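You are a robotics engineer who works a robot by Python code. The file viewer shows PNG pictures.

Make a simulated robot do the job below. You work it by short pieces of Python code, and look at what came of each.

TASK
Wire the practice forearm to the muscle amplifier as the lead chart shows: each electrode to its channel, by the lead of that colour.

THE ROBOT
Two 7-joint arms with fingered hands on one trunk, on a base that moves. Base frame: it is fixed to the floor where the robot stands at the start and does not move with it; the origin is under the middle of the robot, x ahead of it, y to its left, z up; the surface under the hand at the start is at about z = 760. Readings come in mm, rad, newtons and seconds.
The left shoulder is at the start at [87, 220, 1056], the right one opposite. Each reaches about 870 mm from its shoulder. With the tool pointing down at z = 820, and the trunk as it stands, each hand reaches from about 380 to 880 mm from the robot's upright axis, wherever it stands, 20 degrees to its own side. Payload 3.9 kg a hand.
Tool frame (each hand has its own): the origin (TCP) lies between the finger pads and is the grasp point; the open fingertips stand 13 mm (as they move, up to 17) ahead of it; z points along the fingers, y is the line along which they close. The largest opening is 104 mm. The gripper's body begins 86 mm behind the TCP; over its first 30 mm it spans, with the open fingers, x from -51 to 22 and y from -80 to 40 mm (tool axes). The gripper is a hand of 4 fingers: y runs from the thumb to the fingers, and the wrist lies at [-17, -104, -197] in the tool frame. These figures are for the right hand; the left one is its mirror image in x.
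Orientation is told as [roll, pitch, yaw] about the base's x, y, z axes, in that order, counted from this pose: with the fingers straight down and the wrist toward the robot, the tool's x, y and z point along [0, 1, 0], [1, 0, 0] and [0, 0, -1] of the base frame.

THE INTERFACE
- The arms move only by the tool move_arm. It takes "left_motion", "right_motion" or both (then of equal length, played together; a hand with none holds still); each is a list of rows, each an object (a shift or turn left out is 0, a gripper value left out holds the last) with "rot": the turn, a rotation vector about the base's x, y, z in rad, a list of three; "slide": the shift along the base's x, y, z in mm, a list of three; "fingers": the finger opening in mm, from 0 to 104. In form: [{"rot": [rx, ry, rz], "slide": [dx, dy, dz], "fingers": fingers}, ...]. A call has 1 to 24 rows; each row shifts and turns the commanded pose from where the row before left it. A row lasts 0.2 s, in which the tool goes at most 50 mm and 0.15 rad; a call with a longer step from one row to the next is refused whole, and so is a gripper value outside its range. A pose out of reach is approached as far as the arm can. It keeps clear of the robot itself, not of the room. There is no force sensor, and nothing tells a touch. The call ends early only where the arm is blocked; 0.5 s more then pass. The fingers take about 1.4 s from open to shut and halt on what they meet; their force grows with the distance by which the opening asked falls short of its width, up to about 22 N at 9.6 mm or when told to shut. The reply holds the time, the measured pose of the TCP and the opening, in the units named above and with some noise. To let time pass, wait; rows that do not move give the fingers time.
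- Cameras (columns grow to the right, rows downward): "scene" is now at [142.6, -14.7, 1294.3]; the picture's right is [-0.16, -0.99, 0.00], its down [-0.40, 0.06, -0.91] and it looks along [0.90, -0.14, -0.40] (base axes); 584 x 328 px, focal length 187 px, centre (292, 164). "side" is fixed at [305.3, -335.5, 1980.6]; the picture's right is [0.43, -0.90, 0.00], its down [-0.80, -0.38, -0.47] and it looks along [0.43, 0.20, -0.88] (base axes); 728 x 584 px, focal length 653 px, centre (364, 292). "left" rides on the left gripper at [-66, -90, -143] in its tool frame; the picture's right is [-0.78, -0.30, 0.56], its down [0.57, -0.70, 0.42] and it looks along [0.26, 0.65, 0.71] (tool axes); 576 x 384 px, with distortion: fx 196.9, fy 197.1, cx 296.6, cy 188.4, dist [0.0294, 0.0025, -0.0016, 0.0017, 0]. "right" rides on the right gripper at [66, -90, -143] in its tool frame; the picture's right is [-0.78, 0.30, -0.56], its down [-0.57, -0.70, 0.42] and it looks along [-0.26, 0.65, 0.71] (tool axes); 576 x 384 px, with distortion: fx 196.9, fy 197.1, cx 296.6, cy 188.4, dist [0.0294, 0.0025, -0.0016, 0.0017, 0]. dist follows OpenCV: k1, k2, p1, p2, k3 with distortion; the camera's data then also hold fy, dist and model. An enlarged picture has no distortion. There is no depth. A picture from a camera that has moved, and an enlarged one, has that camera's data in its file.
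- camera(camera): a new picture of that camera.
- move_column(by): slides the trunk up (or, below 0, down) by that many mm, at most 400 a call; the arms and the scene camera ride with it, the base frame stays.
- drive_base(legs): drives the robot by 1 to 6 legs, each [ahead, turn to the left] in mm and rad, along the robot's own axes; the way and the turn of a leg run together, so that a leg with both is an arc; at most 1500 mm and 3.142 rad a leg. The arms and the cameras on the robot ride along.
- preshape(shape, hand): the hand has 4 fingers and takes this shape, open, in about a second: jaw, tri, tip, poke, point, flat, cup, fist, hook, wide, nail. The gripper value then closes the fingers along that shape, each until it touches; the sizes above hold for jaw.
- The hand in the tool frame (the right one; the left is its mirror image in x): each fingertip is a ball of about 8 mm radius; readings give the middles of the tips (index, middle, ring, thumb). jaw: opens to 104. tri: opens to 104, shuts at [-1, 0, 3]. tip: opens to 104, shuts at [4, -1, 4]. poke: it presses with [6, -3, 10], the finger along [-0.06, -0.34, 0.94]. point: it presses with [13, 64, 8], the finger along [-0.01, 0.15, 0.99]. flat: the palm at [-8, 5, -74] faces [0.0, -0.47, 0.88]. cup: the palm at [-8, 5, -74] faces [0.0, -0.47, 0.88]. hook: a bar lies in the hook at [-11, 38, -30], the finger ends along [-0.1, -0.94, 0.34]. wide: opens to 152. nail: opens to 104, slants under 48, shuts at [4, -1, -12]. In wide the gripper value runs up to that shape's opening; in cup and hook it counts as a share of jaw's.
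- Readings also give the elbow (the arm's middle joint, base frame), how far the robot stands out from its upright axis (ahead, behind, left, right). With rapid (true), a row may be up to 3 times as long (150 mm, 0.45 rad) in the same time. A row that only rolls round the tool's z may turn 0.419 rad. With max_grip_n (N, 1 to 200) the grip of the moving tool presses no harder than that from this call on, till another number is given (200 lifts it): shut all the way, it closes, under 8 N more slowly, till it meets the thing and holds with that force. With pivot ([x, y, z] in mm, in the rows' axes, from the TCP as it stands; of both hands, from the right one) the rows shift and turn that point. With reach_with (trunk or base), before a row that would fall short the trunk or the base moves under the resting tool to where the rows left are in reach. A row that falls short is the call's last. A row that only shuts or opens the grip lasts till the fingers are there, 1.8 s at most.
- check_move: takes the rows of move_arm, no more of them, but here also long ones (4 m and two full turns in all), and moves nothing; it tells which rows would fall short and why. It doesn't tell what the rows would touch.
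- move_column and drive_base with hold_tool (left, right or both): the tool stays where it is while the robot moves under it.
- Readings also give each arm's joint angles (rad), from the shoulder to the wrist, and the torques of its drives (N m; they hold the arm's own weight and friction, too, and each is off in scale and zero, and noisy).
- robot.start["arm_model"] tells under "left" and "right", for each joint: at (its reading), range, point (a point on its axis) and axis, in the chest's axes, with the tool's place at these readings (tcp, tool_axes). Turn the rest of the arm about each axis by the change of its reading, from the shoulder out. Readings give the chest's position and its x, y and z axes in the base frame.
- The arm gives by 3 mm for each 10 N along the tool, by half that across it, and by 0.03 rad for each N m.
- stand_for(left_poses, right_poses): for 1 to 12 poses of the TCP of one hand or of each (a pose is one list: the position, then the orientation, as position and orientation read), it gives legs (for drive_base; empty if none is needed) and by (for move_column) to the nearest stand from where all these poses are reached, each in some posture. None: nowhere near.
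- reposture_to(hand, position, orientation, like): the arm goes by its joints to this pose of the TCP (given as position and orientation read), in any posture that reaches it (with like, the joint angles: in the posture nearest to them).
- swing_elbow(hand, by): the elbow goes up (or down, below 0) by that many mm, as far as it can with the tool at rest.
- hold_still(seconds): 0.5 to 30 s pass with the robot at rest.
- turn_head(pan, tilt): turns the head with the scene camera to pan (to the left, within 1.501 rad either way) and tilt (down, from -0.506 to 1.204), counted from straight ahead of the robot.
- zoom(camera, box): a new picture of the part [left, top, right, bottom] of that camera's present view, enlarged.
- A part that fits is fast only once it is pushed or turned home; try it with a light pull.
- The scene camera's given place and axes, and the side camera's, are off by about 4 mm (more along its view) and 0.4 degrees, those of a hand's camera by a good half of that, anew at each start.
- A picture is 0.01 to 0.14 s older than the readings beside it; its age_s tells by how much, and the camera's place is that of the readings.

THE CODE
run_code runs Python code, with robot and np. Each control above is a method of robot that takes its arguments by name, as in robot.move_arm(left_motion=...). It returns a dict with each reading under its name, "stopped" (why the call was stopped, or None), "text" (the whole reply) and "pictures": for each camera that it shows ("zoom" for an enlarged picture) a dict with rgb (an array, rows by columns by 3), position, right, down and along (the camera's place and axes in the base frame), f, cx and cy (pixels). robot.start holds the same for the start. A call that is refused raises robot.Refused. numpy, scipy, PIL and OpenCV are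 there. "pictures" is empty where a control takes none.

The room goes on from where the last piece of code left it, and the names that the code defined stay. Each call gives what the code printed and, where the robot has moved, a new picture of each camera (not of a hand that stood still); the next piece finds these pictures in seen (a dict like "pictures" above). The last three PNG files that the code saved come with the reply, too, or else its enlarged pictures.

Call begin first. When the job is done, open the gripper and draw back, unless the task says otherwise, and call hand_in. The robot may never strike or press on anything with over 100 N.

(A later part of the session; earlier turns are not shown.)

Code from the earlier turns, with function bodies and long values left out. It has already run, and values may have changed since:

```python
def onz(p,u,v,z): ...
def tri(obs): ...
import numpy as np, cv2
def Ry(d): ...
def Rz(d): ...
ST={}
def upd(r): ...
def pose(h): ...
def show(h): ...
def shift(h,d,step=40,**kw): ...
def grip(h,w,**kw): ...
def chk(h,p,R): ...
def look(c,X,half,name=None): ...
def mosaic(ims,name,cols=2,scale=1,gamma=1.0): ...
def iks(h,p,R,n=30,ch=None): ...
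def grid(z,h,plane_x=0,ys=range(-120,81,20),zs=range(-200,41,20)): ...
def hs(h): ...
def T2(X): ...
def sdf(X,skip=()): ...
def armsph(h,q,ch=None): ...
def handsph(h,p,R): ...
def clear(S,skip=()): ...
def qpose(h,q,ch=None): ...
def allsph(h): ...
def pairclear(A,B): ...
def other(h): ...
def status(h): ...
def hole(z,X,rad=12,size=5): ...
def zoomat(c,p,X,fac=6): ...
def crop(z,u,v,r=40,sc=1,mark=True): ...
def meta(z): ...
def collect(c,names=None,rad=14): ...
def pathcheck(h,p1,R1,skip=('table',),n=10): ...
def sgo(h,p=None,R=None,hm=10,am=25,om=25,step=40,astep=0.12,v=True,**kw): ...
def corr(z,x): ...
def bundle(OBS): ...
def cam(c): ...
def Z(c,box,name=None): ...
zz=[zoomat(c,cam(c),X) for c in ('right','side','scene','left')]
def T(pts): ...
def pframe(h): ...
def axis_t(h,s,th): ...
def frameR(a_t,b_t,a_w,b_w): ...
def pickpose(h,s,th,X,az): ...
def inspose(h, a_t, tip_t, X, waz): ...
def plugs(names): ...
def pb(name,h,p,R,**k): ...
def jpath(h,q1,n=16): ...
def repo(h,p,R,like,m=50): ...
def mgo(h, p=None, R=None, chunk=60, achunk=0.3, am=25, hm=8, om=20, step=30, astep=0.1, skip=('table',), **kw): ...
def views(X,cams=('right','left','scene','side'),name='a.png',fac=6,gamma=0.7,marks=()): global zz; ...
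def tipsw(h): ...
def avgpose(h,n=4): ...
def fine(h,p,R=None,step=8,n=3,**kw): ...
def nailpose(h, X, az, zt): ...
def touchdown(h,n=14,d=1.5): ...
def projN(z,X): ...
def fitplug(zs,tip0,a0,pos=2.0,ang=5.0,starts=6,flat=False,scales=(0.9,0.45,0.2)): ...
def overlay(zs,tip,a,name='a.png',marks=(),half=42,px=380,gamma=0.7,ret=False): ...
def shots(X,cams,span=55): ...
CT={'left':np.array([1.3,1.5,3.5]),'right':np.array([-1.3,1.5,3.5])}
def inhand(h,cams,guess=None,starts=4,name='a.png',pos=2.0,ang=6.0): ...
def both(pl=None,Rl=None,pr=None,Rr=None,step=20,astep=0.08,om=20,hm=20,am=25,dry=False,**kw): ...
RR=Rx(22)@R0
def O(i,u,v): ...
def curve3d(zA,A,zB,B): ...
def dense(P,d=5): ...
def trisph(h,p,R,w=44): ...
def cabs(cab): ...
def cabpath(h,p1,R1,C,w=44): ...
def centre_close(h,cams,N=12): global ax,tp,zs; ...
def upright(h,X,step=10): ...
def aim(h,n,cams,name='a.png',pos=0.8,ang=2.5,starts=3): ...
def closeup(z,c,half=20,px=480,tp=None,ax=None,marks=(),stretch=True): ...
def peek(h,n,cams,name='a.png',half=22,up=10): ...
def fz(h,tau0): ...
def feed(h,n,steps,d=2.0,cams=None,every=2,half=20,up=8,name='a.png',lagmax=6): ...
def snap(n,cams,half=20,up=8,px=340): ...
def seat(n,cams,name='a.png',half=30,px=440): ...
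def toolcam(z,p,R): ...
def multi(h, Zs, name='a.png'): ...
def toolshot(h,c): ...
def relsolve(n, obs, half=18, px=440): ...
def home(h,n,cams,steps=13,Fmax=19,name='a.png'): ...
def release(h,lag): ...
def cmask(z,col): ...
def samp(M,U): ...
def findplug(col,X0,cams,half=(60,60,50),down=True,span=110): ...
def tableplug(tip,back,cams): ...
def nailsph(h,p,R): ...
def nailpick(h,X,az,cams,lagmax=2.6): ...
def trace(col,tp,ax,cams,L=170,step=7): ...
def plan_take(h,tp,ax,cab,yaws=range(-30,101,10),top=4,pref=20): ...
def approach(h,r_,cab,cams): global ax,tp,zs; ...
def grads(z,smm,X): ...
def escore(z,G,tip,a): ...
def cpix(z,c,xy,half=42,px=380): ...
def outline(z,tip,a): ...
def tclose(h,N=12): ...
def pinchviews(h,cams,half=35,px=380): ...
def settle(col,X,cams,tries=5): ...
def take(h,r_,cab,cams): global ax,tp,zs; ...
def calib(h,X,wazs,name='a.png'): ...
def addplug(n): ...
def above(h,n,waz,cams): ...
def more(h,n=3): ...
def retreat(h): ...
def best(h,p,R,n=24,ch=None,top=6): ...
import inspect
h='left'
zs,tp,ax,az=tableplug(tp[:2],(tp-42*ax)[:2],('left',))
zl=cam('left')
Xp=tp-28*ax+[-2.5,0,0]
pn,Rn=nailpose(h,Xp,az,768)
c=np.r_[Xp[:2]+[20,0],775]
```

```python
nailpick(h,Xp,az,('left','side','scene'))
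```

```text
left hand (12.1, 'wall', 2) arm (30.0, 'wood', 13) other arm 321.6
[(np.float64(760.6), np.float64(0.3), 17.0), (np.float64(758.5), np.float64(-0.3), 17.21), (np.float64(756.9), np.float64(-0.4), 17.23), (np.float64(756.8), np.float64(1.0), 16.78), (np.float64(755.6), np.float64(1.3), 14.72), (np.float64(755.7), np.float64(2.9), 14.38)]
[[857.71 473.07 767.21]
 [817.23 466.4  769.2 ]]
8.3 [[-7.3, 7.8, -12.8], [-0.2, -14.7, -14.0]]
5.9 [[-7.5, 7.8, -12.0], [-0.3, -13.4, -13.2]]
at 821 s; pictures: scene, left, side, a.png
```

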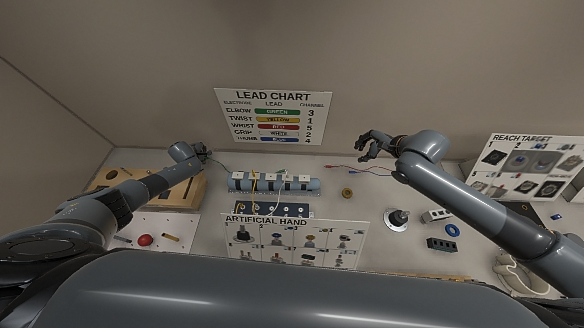

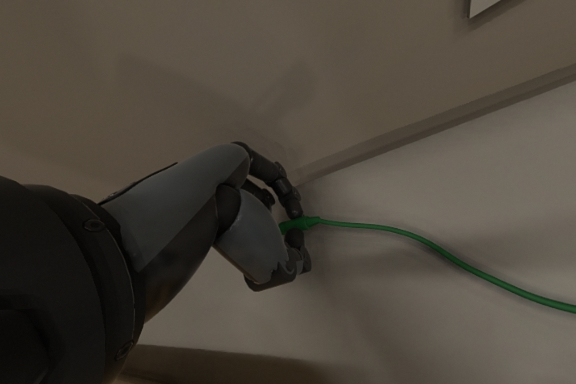

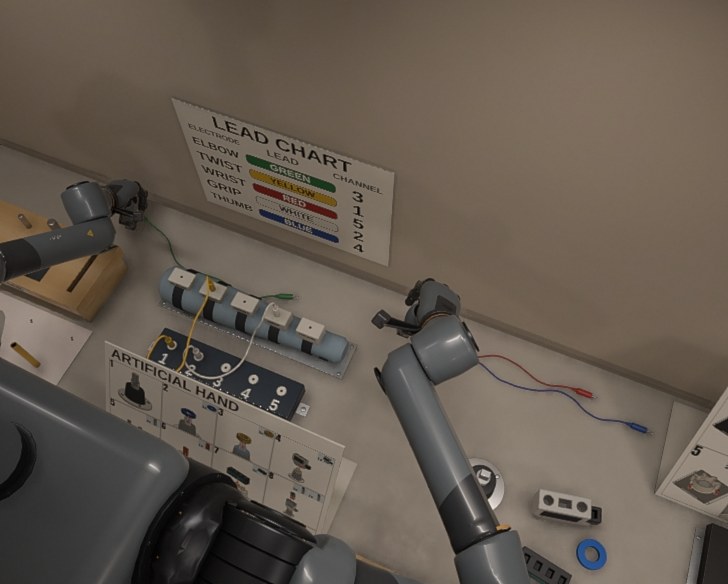

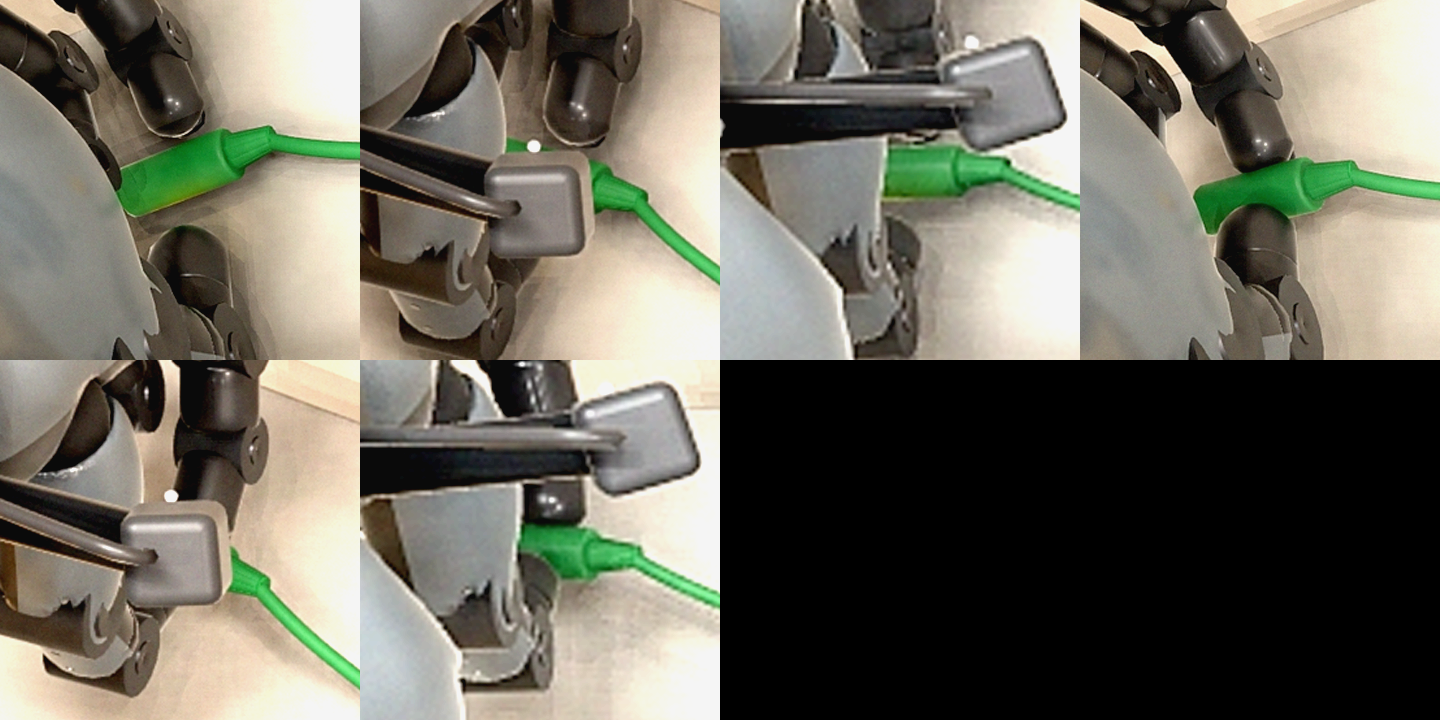

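```python
c=np.r_[Xp[:2],787];ims=[]
for k in range(3):
    upd(robot.hold_still(seconds=2));print(ST[h+'_grip_width'],np.array(ST[h+'_fingertips'])[[0,3]].tolist())
    ims+=[closeup(z,c,35,400) for z in shots(c,('left',)) if z is not None]
zs=shots(c,('left','scene'));t_,a_,sc=fitplug(zs,np.r_[tp[:2]+[-2,0],787],ax,starts=4,pos=3,ang=8);p,R=pose(h);print(t_,a_,sc,R.T@(t_-28*a_-p))
mosaic(ims,'a.png',cols=3)
```

```text
5.9 [[-7.5, 7.8, -12.0], [-0.3, -13.4, -13.2]]
6.3 [[-7.5, 7.8, -12.0], [-1.5, -16.1, -13.1]]
5.9 [[-7.5, 7.8, -12.0], [-1.5, -16.1, -13.1]]
[832.62 497.55 787.86] [-0.07  1.   -0.04] [47, 39] [ -3.46  -2.76 -10.69]
at 827 s; pictures: scene, side, a.png
```

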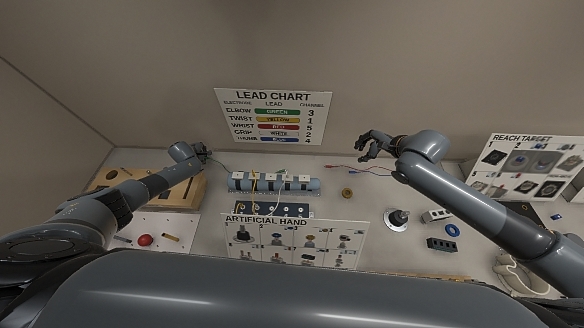

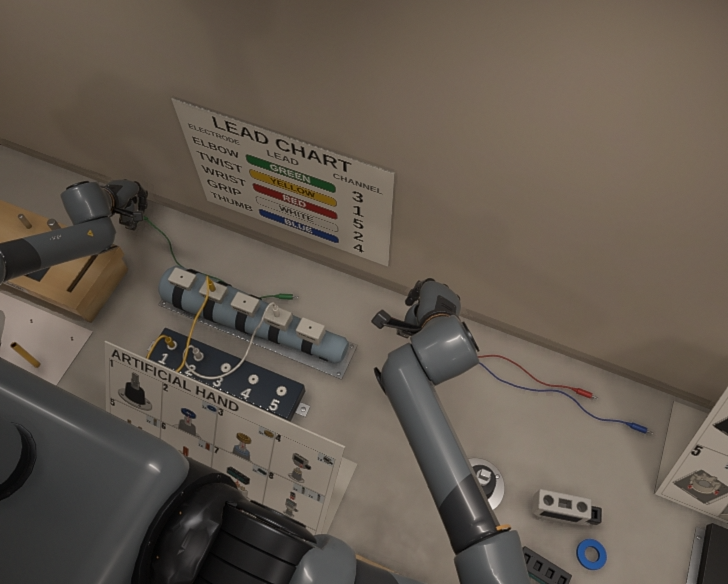

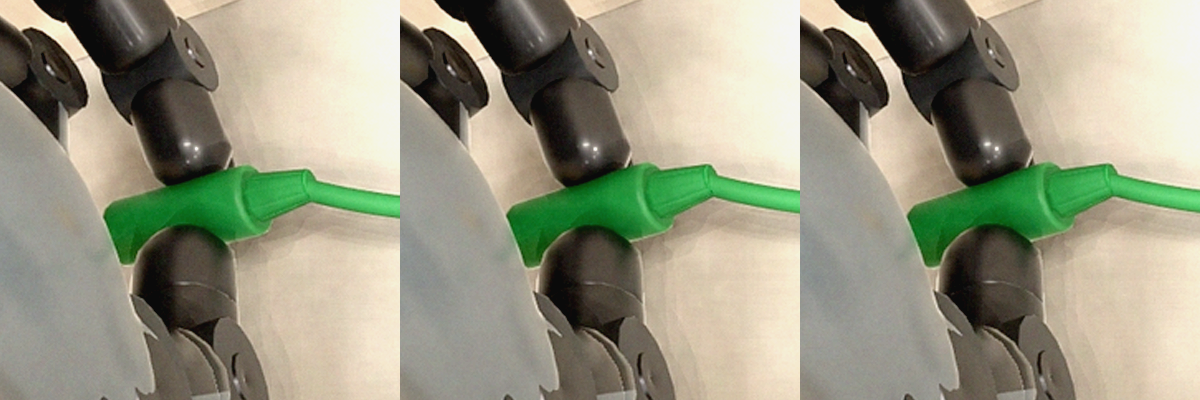

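```python
p,R=pose(h)
for P in ([825,440,880],[828,370,1020],[830,260,1150]):
    ok=mgo(h,np.array(P,float),R,chunk=80,step=14,hm=4);print(ok,ST[h+'_grip_width'])
    if not ok: break
views([800,130,850],cams=('side','scene','right'),fac=3)
```

```text
left [826.3, 439.9, 878.9] [ 0.1  0.1 22.2] w 5.9 q [0.333, 1.101, -0.869, 1.475, 0.421, -0.702, 1.246] elb [404.9, 466.4, 1219.9] chest [241.4, -0.2, 1350.2]
left hand (25.0, 'wall', 2) arm (135.3, 'pegs', 14) other arm 321.8
True 5.9
left [826.1, 370.9, 1022.5] [ 0.   0.1 22.2] w 5.6 q [0.41, 1.292, -0.757, 1.906, 0.586, -1.056, 1.279] elb [409.4, 487.2, 1277.4] chest [240.4, -0.3, 1351.8]
left hand (28.4, 'wall', 2) arm (148.2, 'wall', 14) other arm 321.6
True 5.6
left [832.7, 259.0, 1148.6] [ 0.1  0.1 22.2] w 5.5 q [0.71, 1.192, -0.731, 2.094, 0.728, -1.499, 1.337] elb [469.3, 463.9, 1288.7] chest [241.3, 0.7, 1348.3]
left hand (26.9, 'wall', 2) arm (148.4, 'wall', 14) other arm 320.8
True 5.5
at 841 s; pictures: scene, left, side, a.png
```

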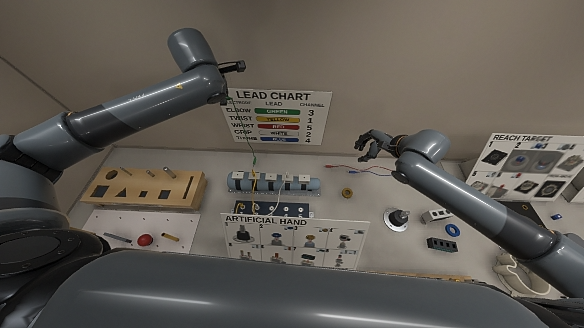

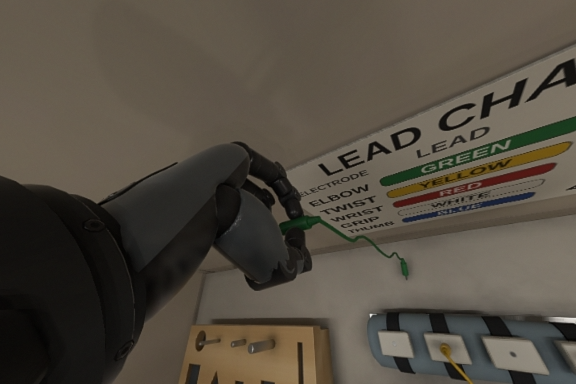

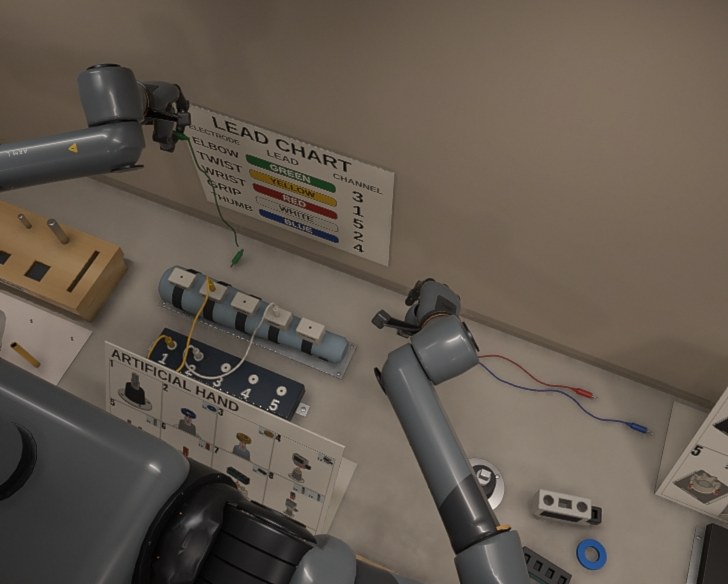

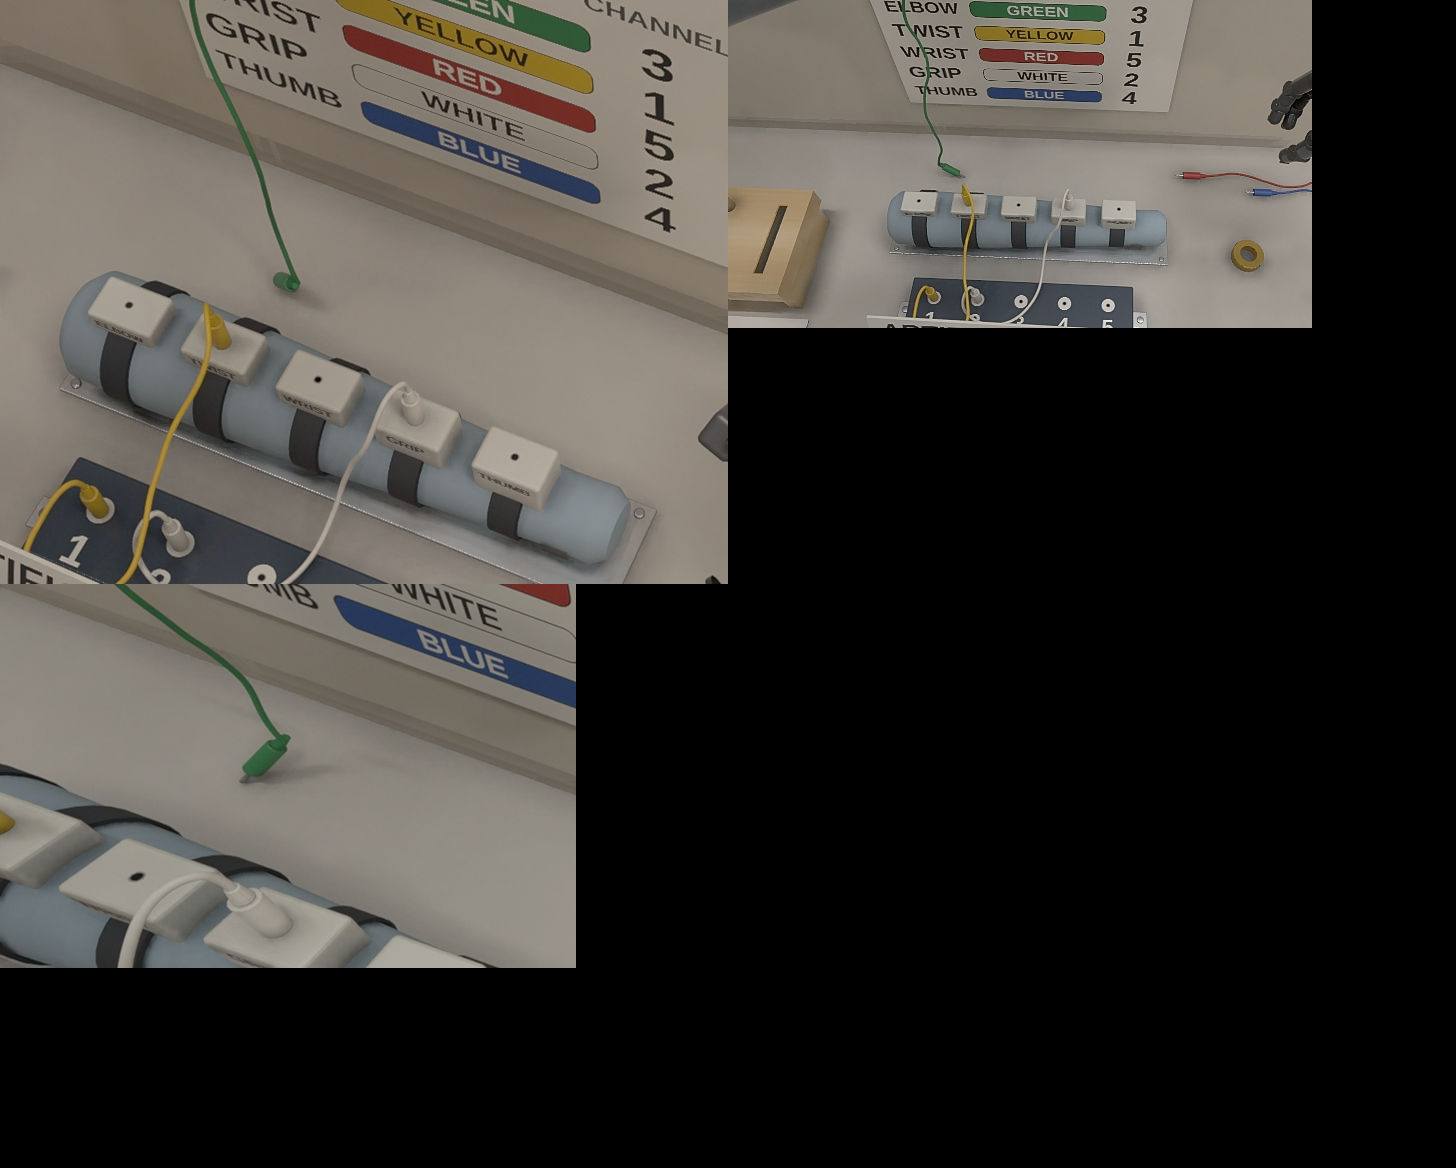

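```python
print([ (j['range']) for j in robot.start['arm_model']['left']['joints']] if 'joints' in robot.start['arm_model']['left'] else robot.start['arm_model']['left'].keys())
for pit in (-20,-35,-50):
  for yw in (0,-20):
    Rt=Rz(yw)@Ry(pit)@R
    print(pit,yw,pathcheck(h,np.array([820,230,1290.]),Rt));print('   ',pathcheck(h,np.array([735,120,1450.]),Rt))
```

```text
dict_keys(['at', 'range', 'point', 'axis', 'slides', 'tcp', 'tool_axes'])
-20 0 ((29.4, 'wall', 2), (155.9, 'wall', 14), 320.5, array([ 0.78,  1.28, -0.58,  2.33,  0.62, -1.57,  1.48]))
    ((38.4, 'wall', 2), (165.2, 'wall', 14), 316.8, array([ 1.57,  1.18, -0.77,  2.34,  1.15, -1.98,  1.7 ]))
-20 -20 ((29.3, 'wall', 2), (156.5, 'wall', 14), 320.8, array([ 0.58,  1.44, -0.38,  2.33,  0.84, -1.15,  1.18]))
    ((38.3, 'wall', 2), (165.7, 'wall', 14), 318.5, array([ 1.24,  1.14, -0.41,  2.37,  1.12, -1.81,  1.32]))
-35 0 ((30.2, 'wall', 2), (160.7, 'wall', 14), 320.8, array([ 0.6 ,  1.33, -0.61,  2.41,  0.24, -1.42,  1.65]))
    ((39.2, 'wall', 2), (169.9, 'wall', 14), 292.5, array([ 1.42,  1.17, -0.76,  2.48,  0.78, -1.98,  1.74]))
-35 -20 ((30.1, 'wall', 2), (161.1, 'wall', 14), 320.9, array([ 0.26,  1.49, -0.28,  2.39,  0.42, -0.88,  1.45]))
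    ((39.1, 'wall', 2), (170.3, 'wall', 14), 319.7, array([ 0.98,  0.95, -0.29,  2.48,  0.68, -1.81,  1.26]))
-50 0 ((31.0, 'wall', 2), (165.3, 'wall', 14), 313.7, array([ 0.45,  1.32, -0.66,  2.4 , -0.21, -1.31,  1.84]))
    ((40.0, 'wall', 2), (174.6, 'wall', 14), 267.3, array([ 1.07,  0.84, -0.67,  2.48,  0.05, -1.98,  1.44]))
-50 -20 ((30.9, 'wall', 2), (165.7, 'wall', 14), 320.9, array([ 0.05,  1.33, -0.24,  2.35, -0.13, -0.71,  1.71]))
    ((39.9, 'wall', 2), (63.5, 'card', 5), 309.1, array([ 0.74,  0.18, -0.26,  2.48, -0.13, -1.77,  0.66]))
at 841 s; pictures: none, as the robot has not moved
```

```python
print(robot.start['arm_model']['left']['range'])
Rt=Rz(-28)@Ry(-18)@R
print(pathcheck(h,np.array([820,230,1290.]),Rt),pathcheck(h,np.array([735,120,1450.]),Rt))
ok=mgo(h,np.array([820,235,1300.]),Rt,chunk=80,step=12,astep=0.05,hm=4);print(ok,ST[h+'_grip_width'])
print(chk(h,np.array([735,120,1450.]),Rt))
```

```text
[[-1.15192, 2.96706], [-0.40143, 2.56563], [-2.56563, 2.56563], [0.03491, 2.51327], [-2.86234, 2.86234], [-2.00713, 2.00713], [-3.00197, 3.00197]]
((29.2, 'wall', 2), (156.0, 'wall', 14), 320.8, array([ 0.56,  1.47, -0.33,  2.29,  1.  , -1.06,  0.99])) ((38.2, 'wall', 2), (165.2, 'wall', 14), 318.7, array([ 1.2 ,  1.18, -0.35,  2.34,  1.22, -1.71,  1.18]))
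left [820.5, 236.0, 1299.8] [ -6.9 -17.   -5.2] w 5.5 q [0.541, 1.496, -0.291, 2.281, 1.049, -1.042, 0.965] elb [404.6, 497.2, 1349.6] chest [240.9, 1.1, 1348.2]
left hand (53.5, 'wall', 2) arm (205.8, 'wall', 14) other arm 321.3
True 5.5
{'stopped': None, 'text': 'every row is in reach\nleft fingertips at the last pose, as now bent (base frame): [[738.0, 113.0, 1464.0], [718.0, 139.0, 1500.0], [716.0, 159.0, 1504.0], [717.0, 122.0, 1458.0]]', 'every row is in reach': '', 'left fingertips at the last pose, as now bent (base frame)': [[738.0, 113.0, 1464.0], [718.0, 139.0, 1500.0], [716.0, 159.0, 1504.0], [717.0, 122.0, 1458.0]], 'pictures': {}}
at 849 s; pictures: scene, left, side
```

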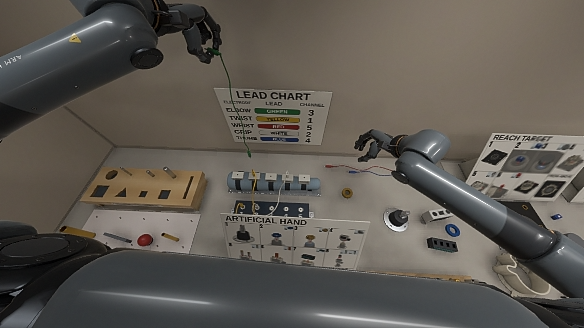

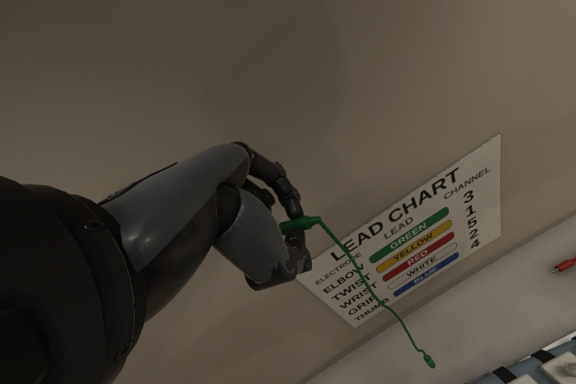

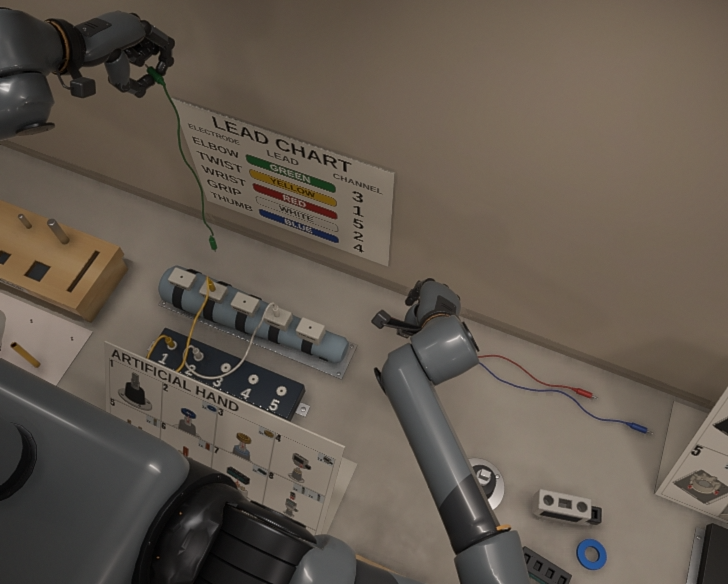

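```python
ok=mgo(h,np.array([800,200,1380.]),Rt,chunk=90,step=10,hm=4) and mgo(h,np.array([745,125,1450.]),Rt,chunk=120,step=8,hm=4);print(ok,ST[h+'_grip_width'])
grip('right',44);mgo('right',np.array([735,-100,1090.]),RR,chunk=120)
upd(robot.turn_head(pan=0,tilt=0.7));upd(robot.hold_still(seconds=15));print(ST[h+'_grip_width'])
views([735,75,1070],cams=('right','left','scene','side'),fac=4)
```

```text
left [800.2, 199.4, 1379.1] [ -6.8 -16.4  -5.1] w 5.5 q [0.848, 1.443, -0.323, 2.283, 1.194, -1.288, 0.997] elb [440.7, 490.1, 1370.1] chest [241.2, 0.8, 1348.2]
left hand (75.1, 'wall', 2) arm (226.8, 'wall', 14) other arm 320.3
left [744.0, 125.7, 1450.6] [ -6.6 -16.4  -4.6] w 5.5 q [1.251, 1.299, -0.435, 2.327, 1.283, -1.592, 1.192] elb [495.8, 451.1, 1409.2] chest [241.2, 0.8, 1348.5]
left hand (134.5, 'wall', 2) arm (279.9, 'card', 0) other arm 318.4
True 5.5
right [735.2, -100.4, 1091.3] [21.8 -0.1  0.1] w 42.1 q [0.295, 0.991, -0.646, 2.377, 0.525, -1.171, 1.279] elb [408.4, -449.8, 1191.6] chest [242.2, 0.3, 1349.1]
right hand (142.8, 'wall', 2) arm (146.1, 'card', 10) other arm 272.6
5.5
at 880 s; pictures: scene, right, left, side, a.png
```

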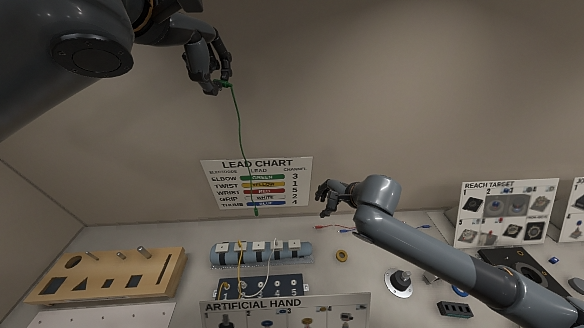

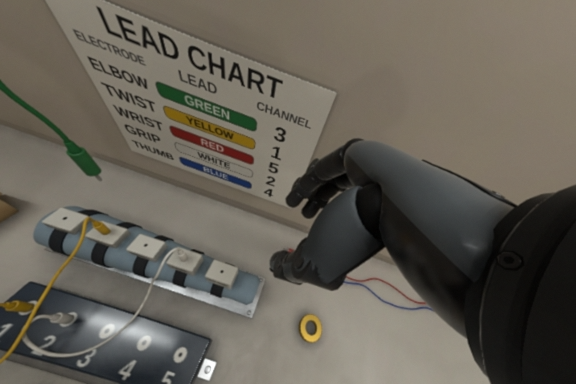

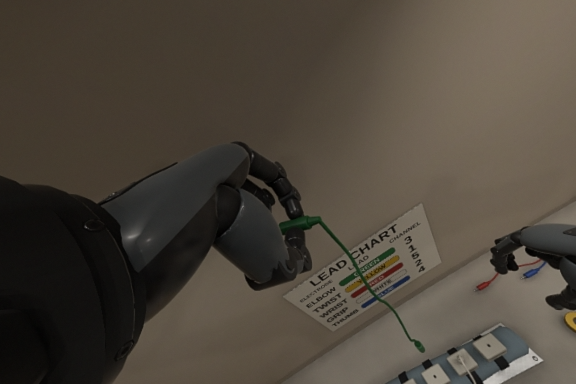

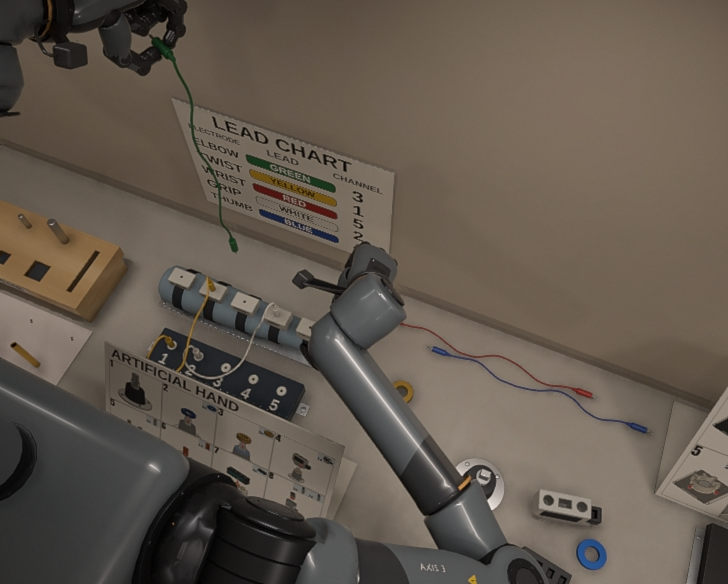

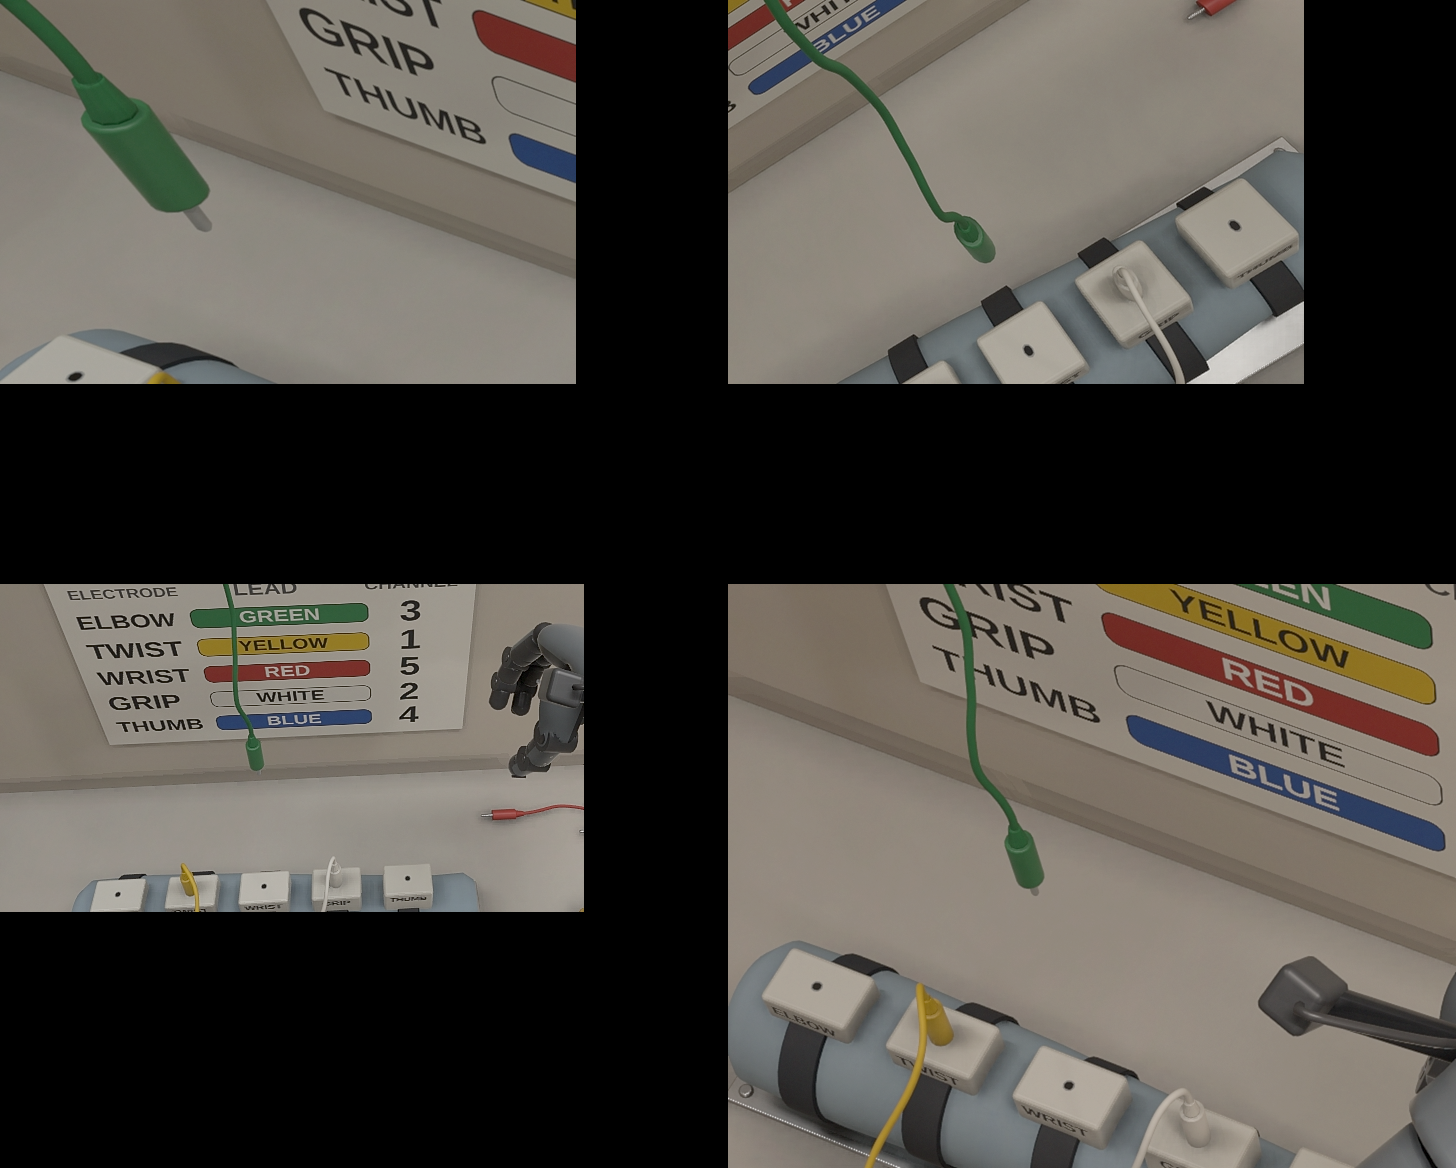

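```python
X,e=tri([O(0,150,160),O(3,1025,860),O(2,255,755)]);print(X,e)
settle('green',X,('side',))
cams=('right','scene','side');zs,tp,ax=findplug('green',X,cams,half=(25,25,25));cab=trace('green',tp,ax,cams);PT=plan_take('right',tp,ax,cab,pref=40);print(ST['left_grip_width'])
```

```text
[ 729.52  103.7  1070.17] [0.63, 0.19, 0.69]
swing [0.05 0.07]
found green [ 730.25  104.44 1041.92] [-0.  0. -1.] 47.5 [60, 66, 71]
score 5.5 cable 7.9 yaw 70 tx -15 ty -5 env 107 other 190 [15.16 -5.   69.99] [ 0.91 -0.31 -0.26] True
score 5.5 cable 10.7 yaw 40 tx -15 ty -12 env 125 other 214 [ 15.23 -11.67  39.95] [ 0.66 -0.71 -0.26] True
score 5.4 cable 8.3 yaw 80 tx -15 ty -5 env 92 other 187 [15.13 -5.03 79.99] [ 0.95 -0.15 -0.26] True
score 5.3 cable 10.8 yaw 30 tx -15 ty -12 env 133 other 213 [ 15.24 -11.63  29.95] [ 0.53 -0.81 -0.26] True
5.5
at 882 s; pictures: scene, side, b.png
```

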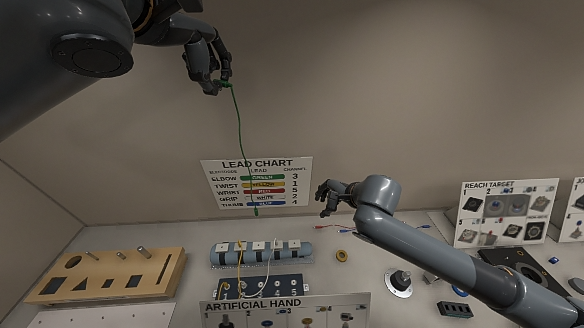

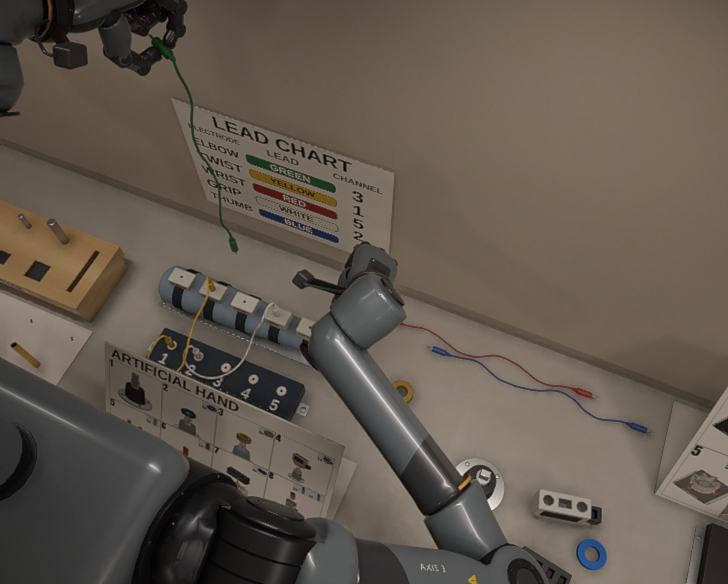

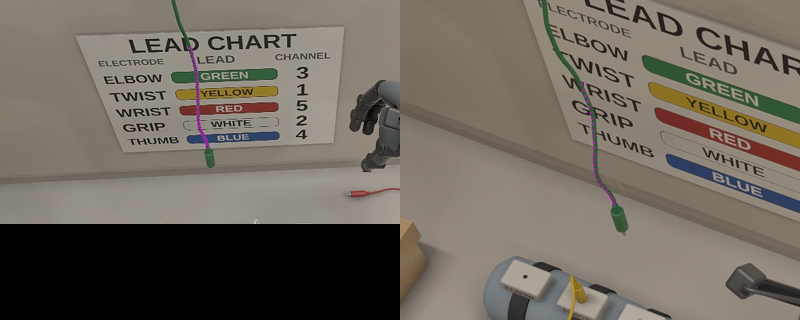

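```python
print(take('right',PT[1],cab,cams),ST['left_grip_width'])
```

```text
cable clearance on the way 65.9
right [776.8, 49.9, 1056.3] [ 15.6 -11.6  39.6] w 42.1 q [0.674, 0.73, -0.977, 1.979, 0.728, -0.798, 0.649] elb [507.0, -374.4, 1188.2] chest [240.5, -1.0, 1349.7]
right hand (79.0, 'wall', 15) arm (118.9, 'card', 8) other arm 256.6
[ 730.85  104.67 1040.86] [-0.    0.01 -1.  ] [84, 63, 51]
[ 730.4   104.53 1042.2 ] [-0.  0. -1.] [68, 62, 6] pinch point off [ 0.83 -1.88 -0.75] [-0.26 -0.2   0.94]
right [730.5, 104.1, 1075.0] [ 15.5 -11.6  40. ] w 42.1 q [0.665, 0.611, -1.023, 2.065, 0.548, -0.934, 0.796] elb [508.8, -347.2, 1169.3] chest [240.5, 0.2, 1350.1]
again [ 0.84 -1.88 -0.75] [44, 60, 10]
too far off [ 3.51 -3.04 -6.29]
False 5.5
at 890 s; pictures: scene, right, side, a.png
```

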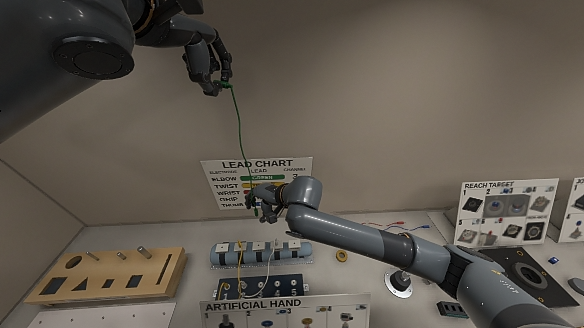

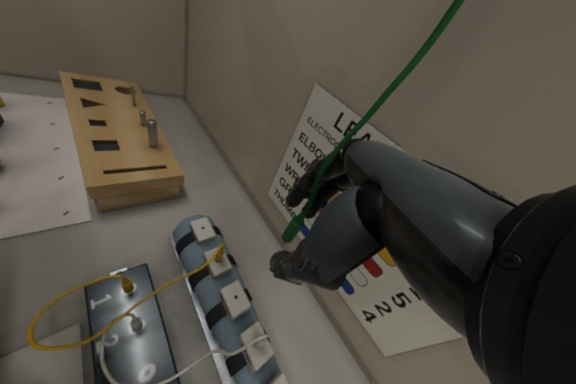

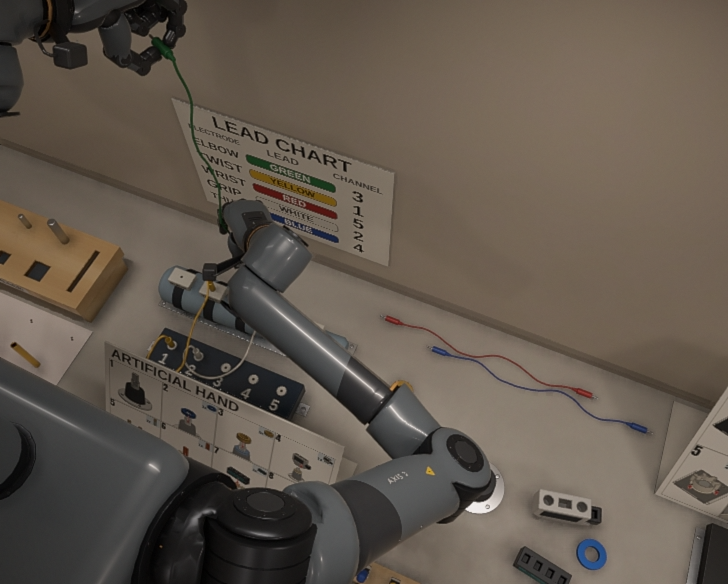

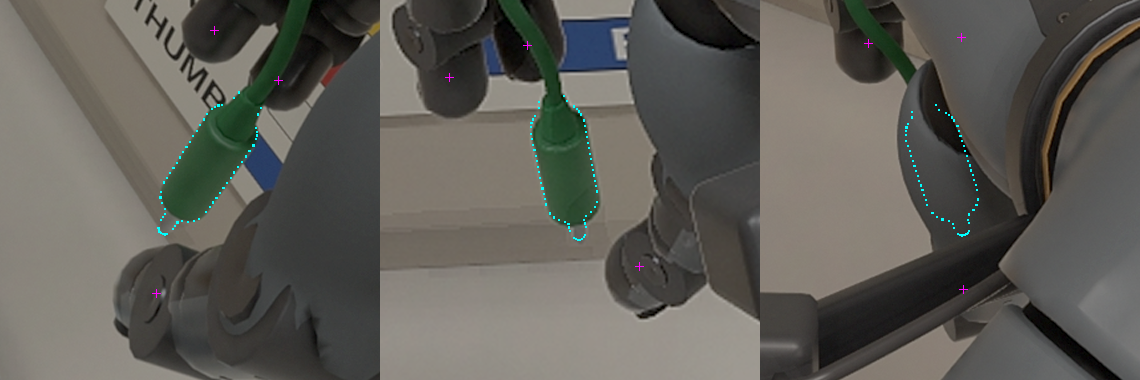

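```python
cams=('right','scene');tp=np.array([730.4,104.5,1042.2]);ax=np.array([0,0,-1.])
upd(robot.hold_still(seconds=0.5));zs=shots(tp-20*ax,cams);tp,ax,sc=fitplug(zs,tp,ax,starts=3,pos=1.2,ang=3)
p,R=avgpose('right',2);e=R.T@(tp-30*ax-p)-CT['right'];print(tp,ax,sc,e)
overlay(zs,tp,ax,marks=tipsw('right')[[0,1,3]])
```

```text
[ 725.29  103.66 1046.52] [-0.02  0.01 -1.  ] [46, 54] [ 2.69 -2.26 -4.67]
at 891 s; pictures: scene, side, a.png
```

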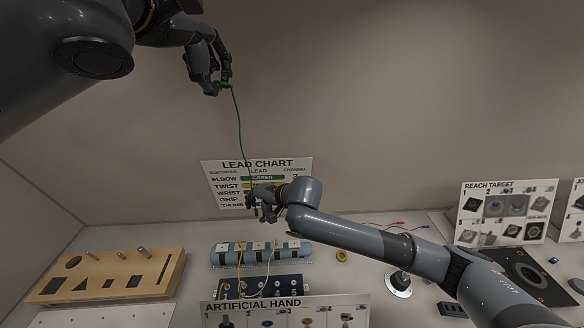

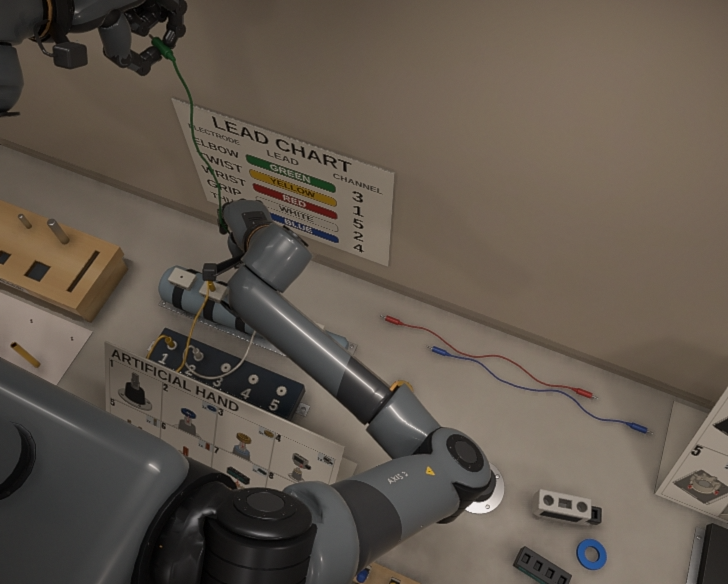

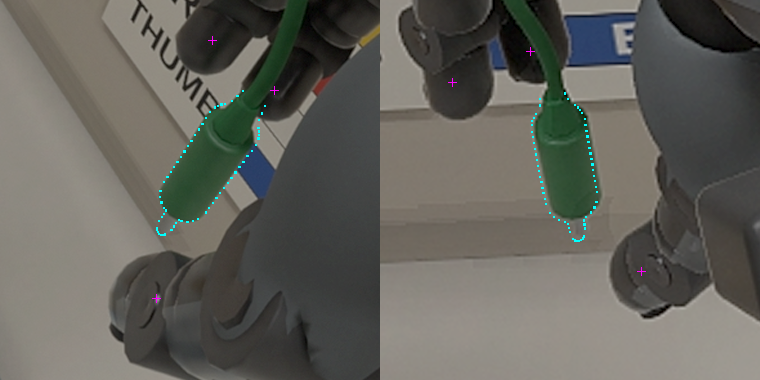

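```python
cams=('right','scene','left');tp=np.array([730.4,104.5,1042.2]);ax=np.array([0,0,-1.])
zs=shots(tp-20*ax,cams);ims=overlay(zs,tp,ax,marks=tipsw('right')[[0,1,3]],ret=True)
t2,a2,sc=fitplug(zs,tp,ax,starts=3,pos=1.2,ang=3);ims+=overlay(zs,t2,a2,marks=tipsw('right')[[0,1,3]],ret=True)
p,R=avgpose('right',2);print(R.T@(tp-30*ax-p)-CT['right'],t2,a2,sc,R.T@(t2-30*a2-p)-CT['right'],CT)
mosaic(ims,'a.png',cols=3)
```

```text
[-0.61  0.91 -0.39] [ 726.07  103.93 1045.41] [-0.02  0.01 -1.  ] [45, 55, 15] [ 2.17 -1.67 -3.57] {'left': array([1.3, 1.5, 3.5]), 'right': array([-1.3,  1.5,  3.5])}
at 892 s; pictures: scene, side, a.png
```

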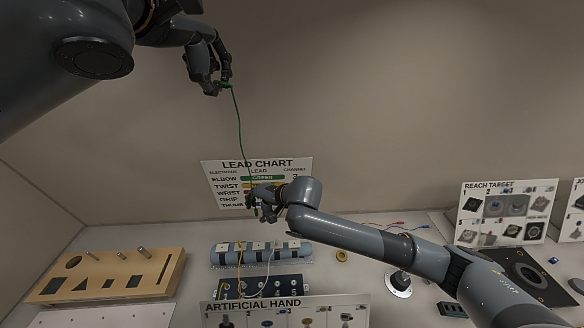

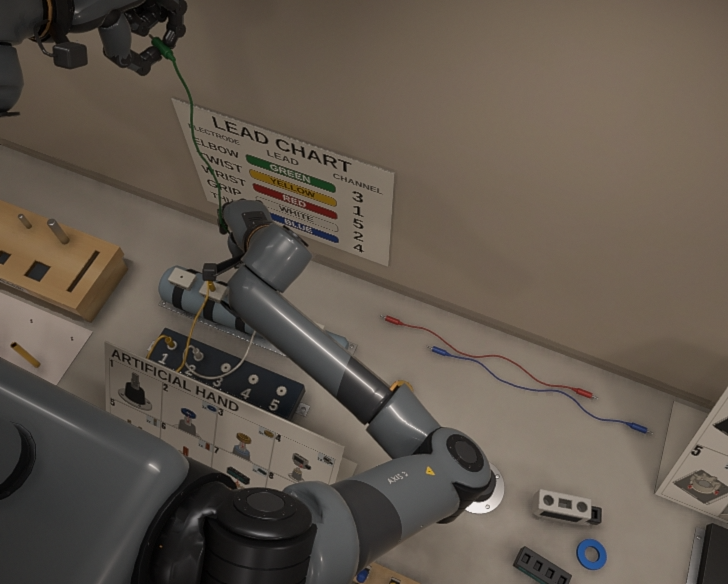

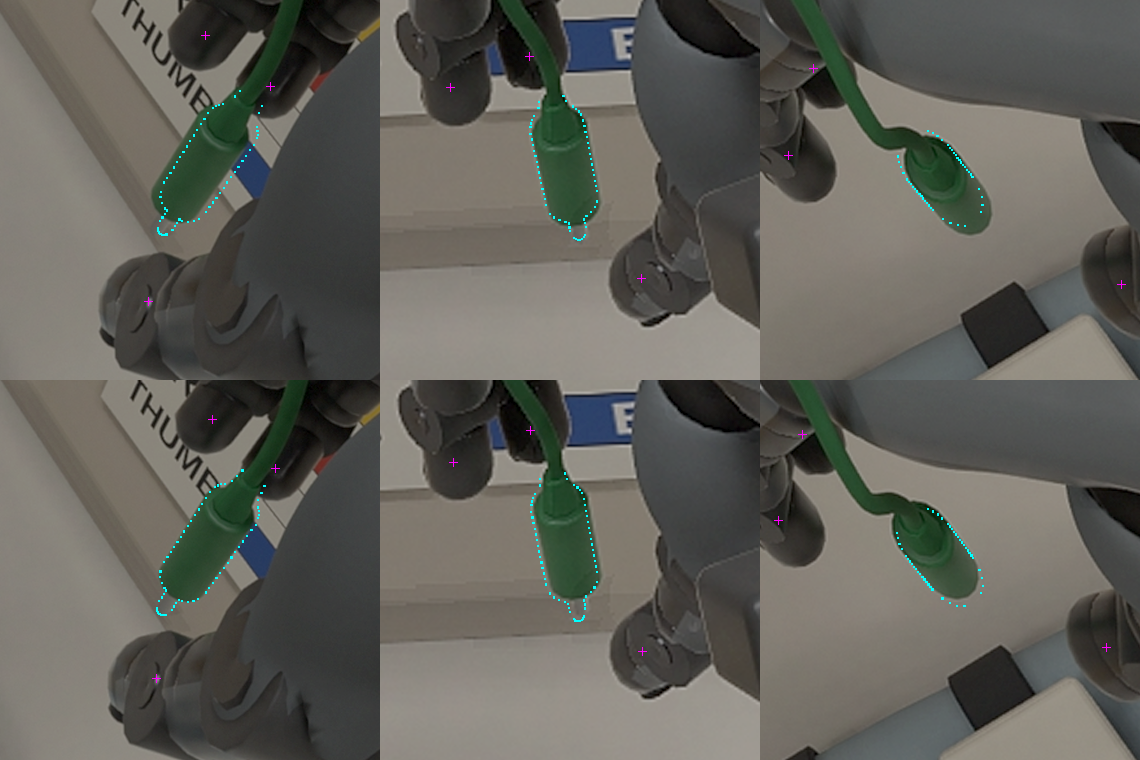

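```python
shift('right',R@np.array([0.8,-0.5,-1.5]),step=3);tclose('right');cams=('right','scene','left','side')
mosaic(pinchviews('right',cams),'a.png',cols=4);print(ST['left_grip_width'])
```

```text
right 3.9 [[7.9, 10.5, 4.1], [-10.7, 8.8, 4.9], [-0.3, -9.1, 2.0]]
5.5
at 898 s; pictures: scene, right, side, a.png
```

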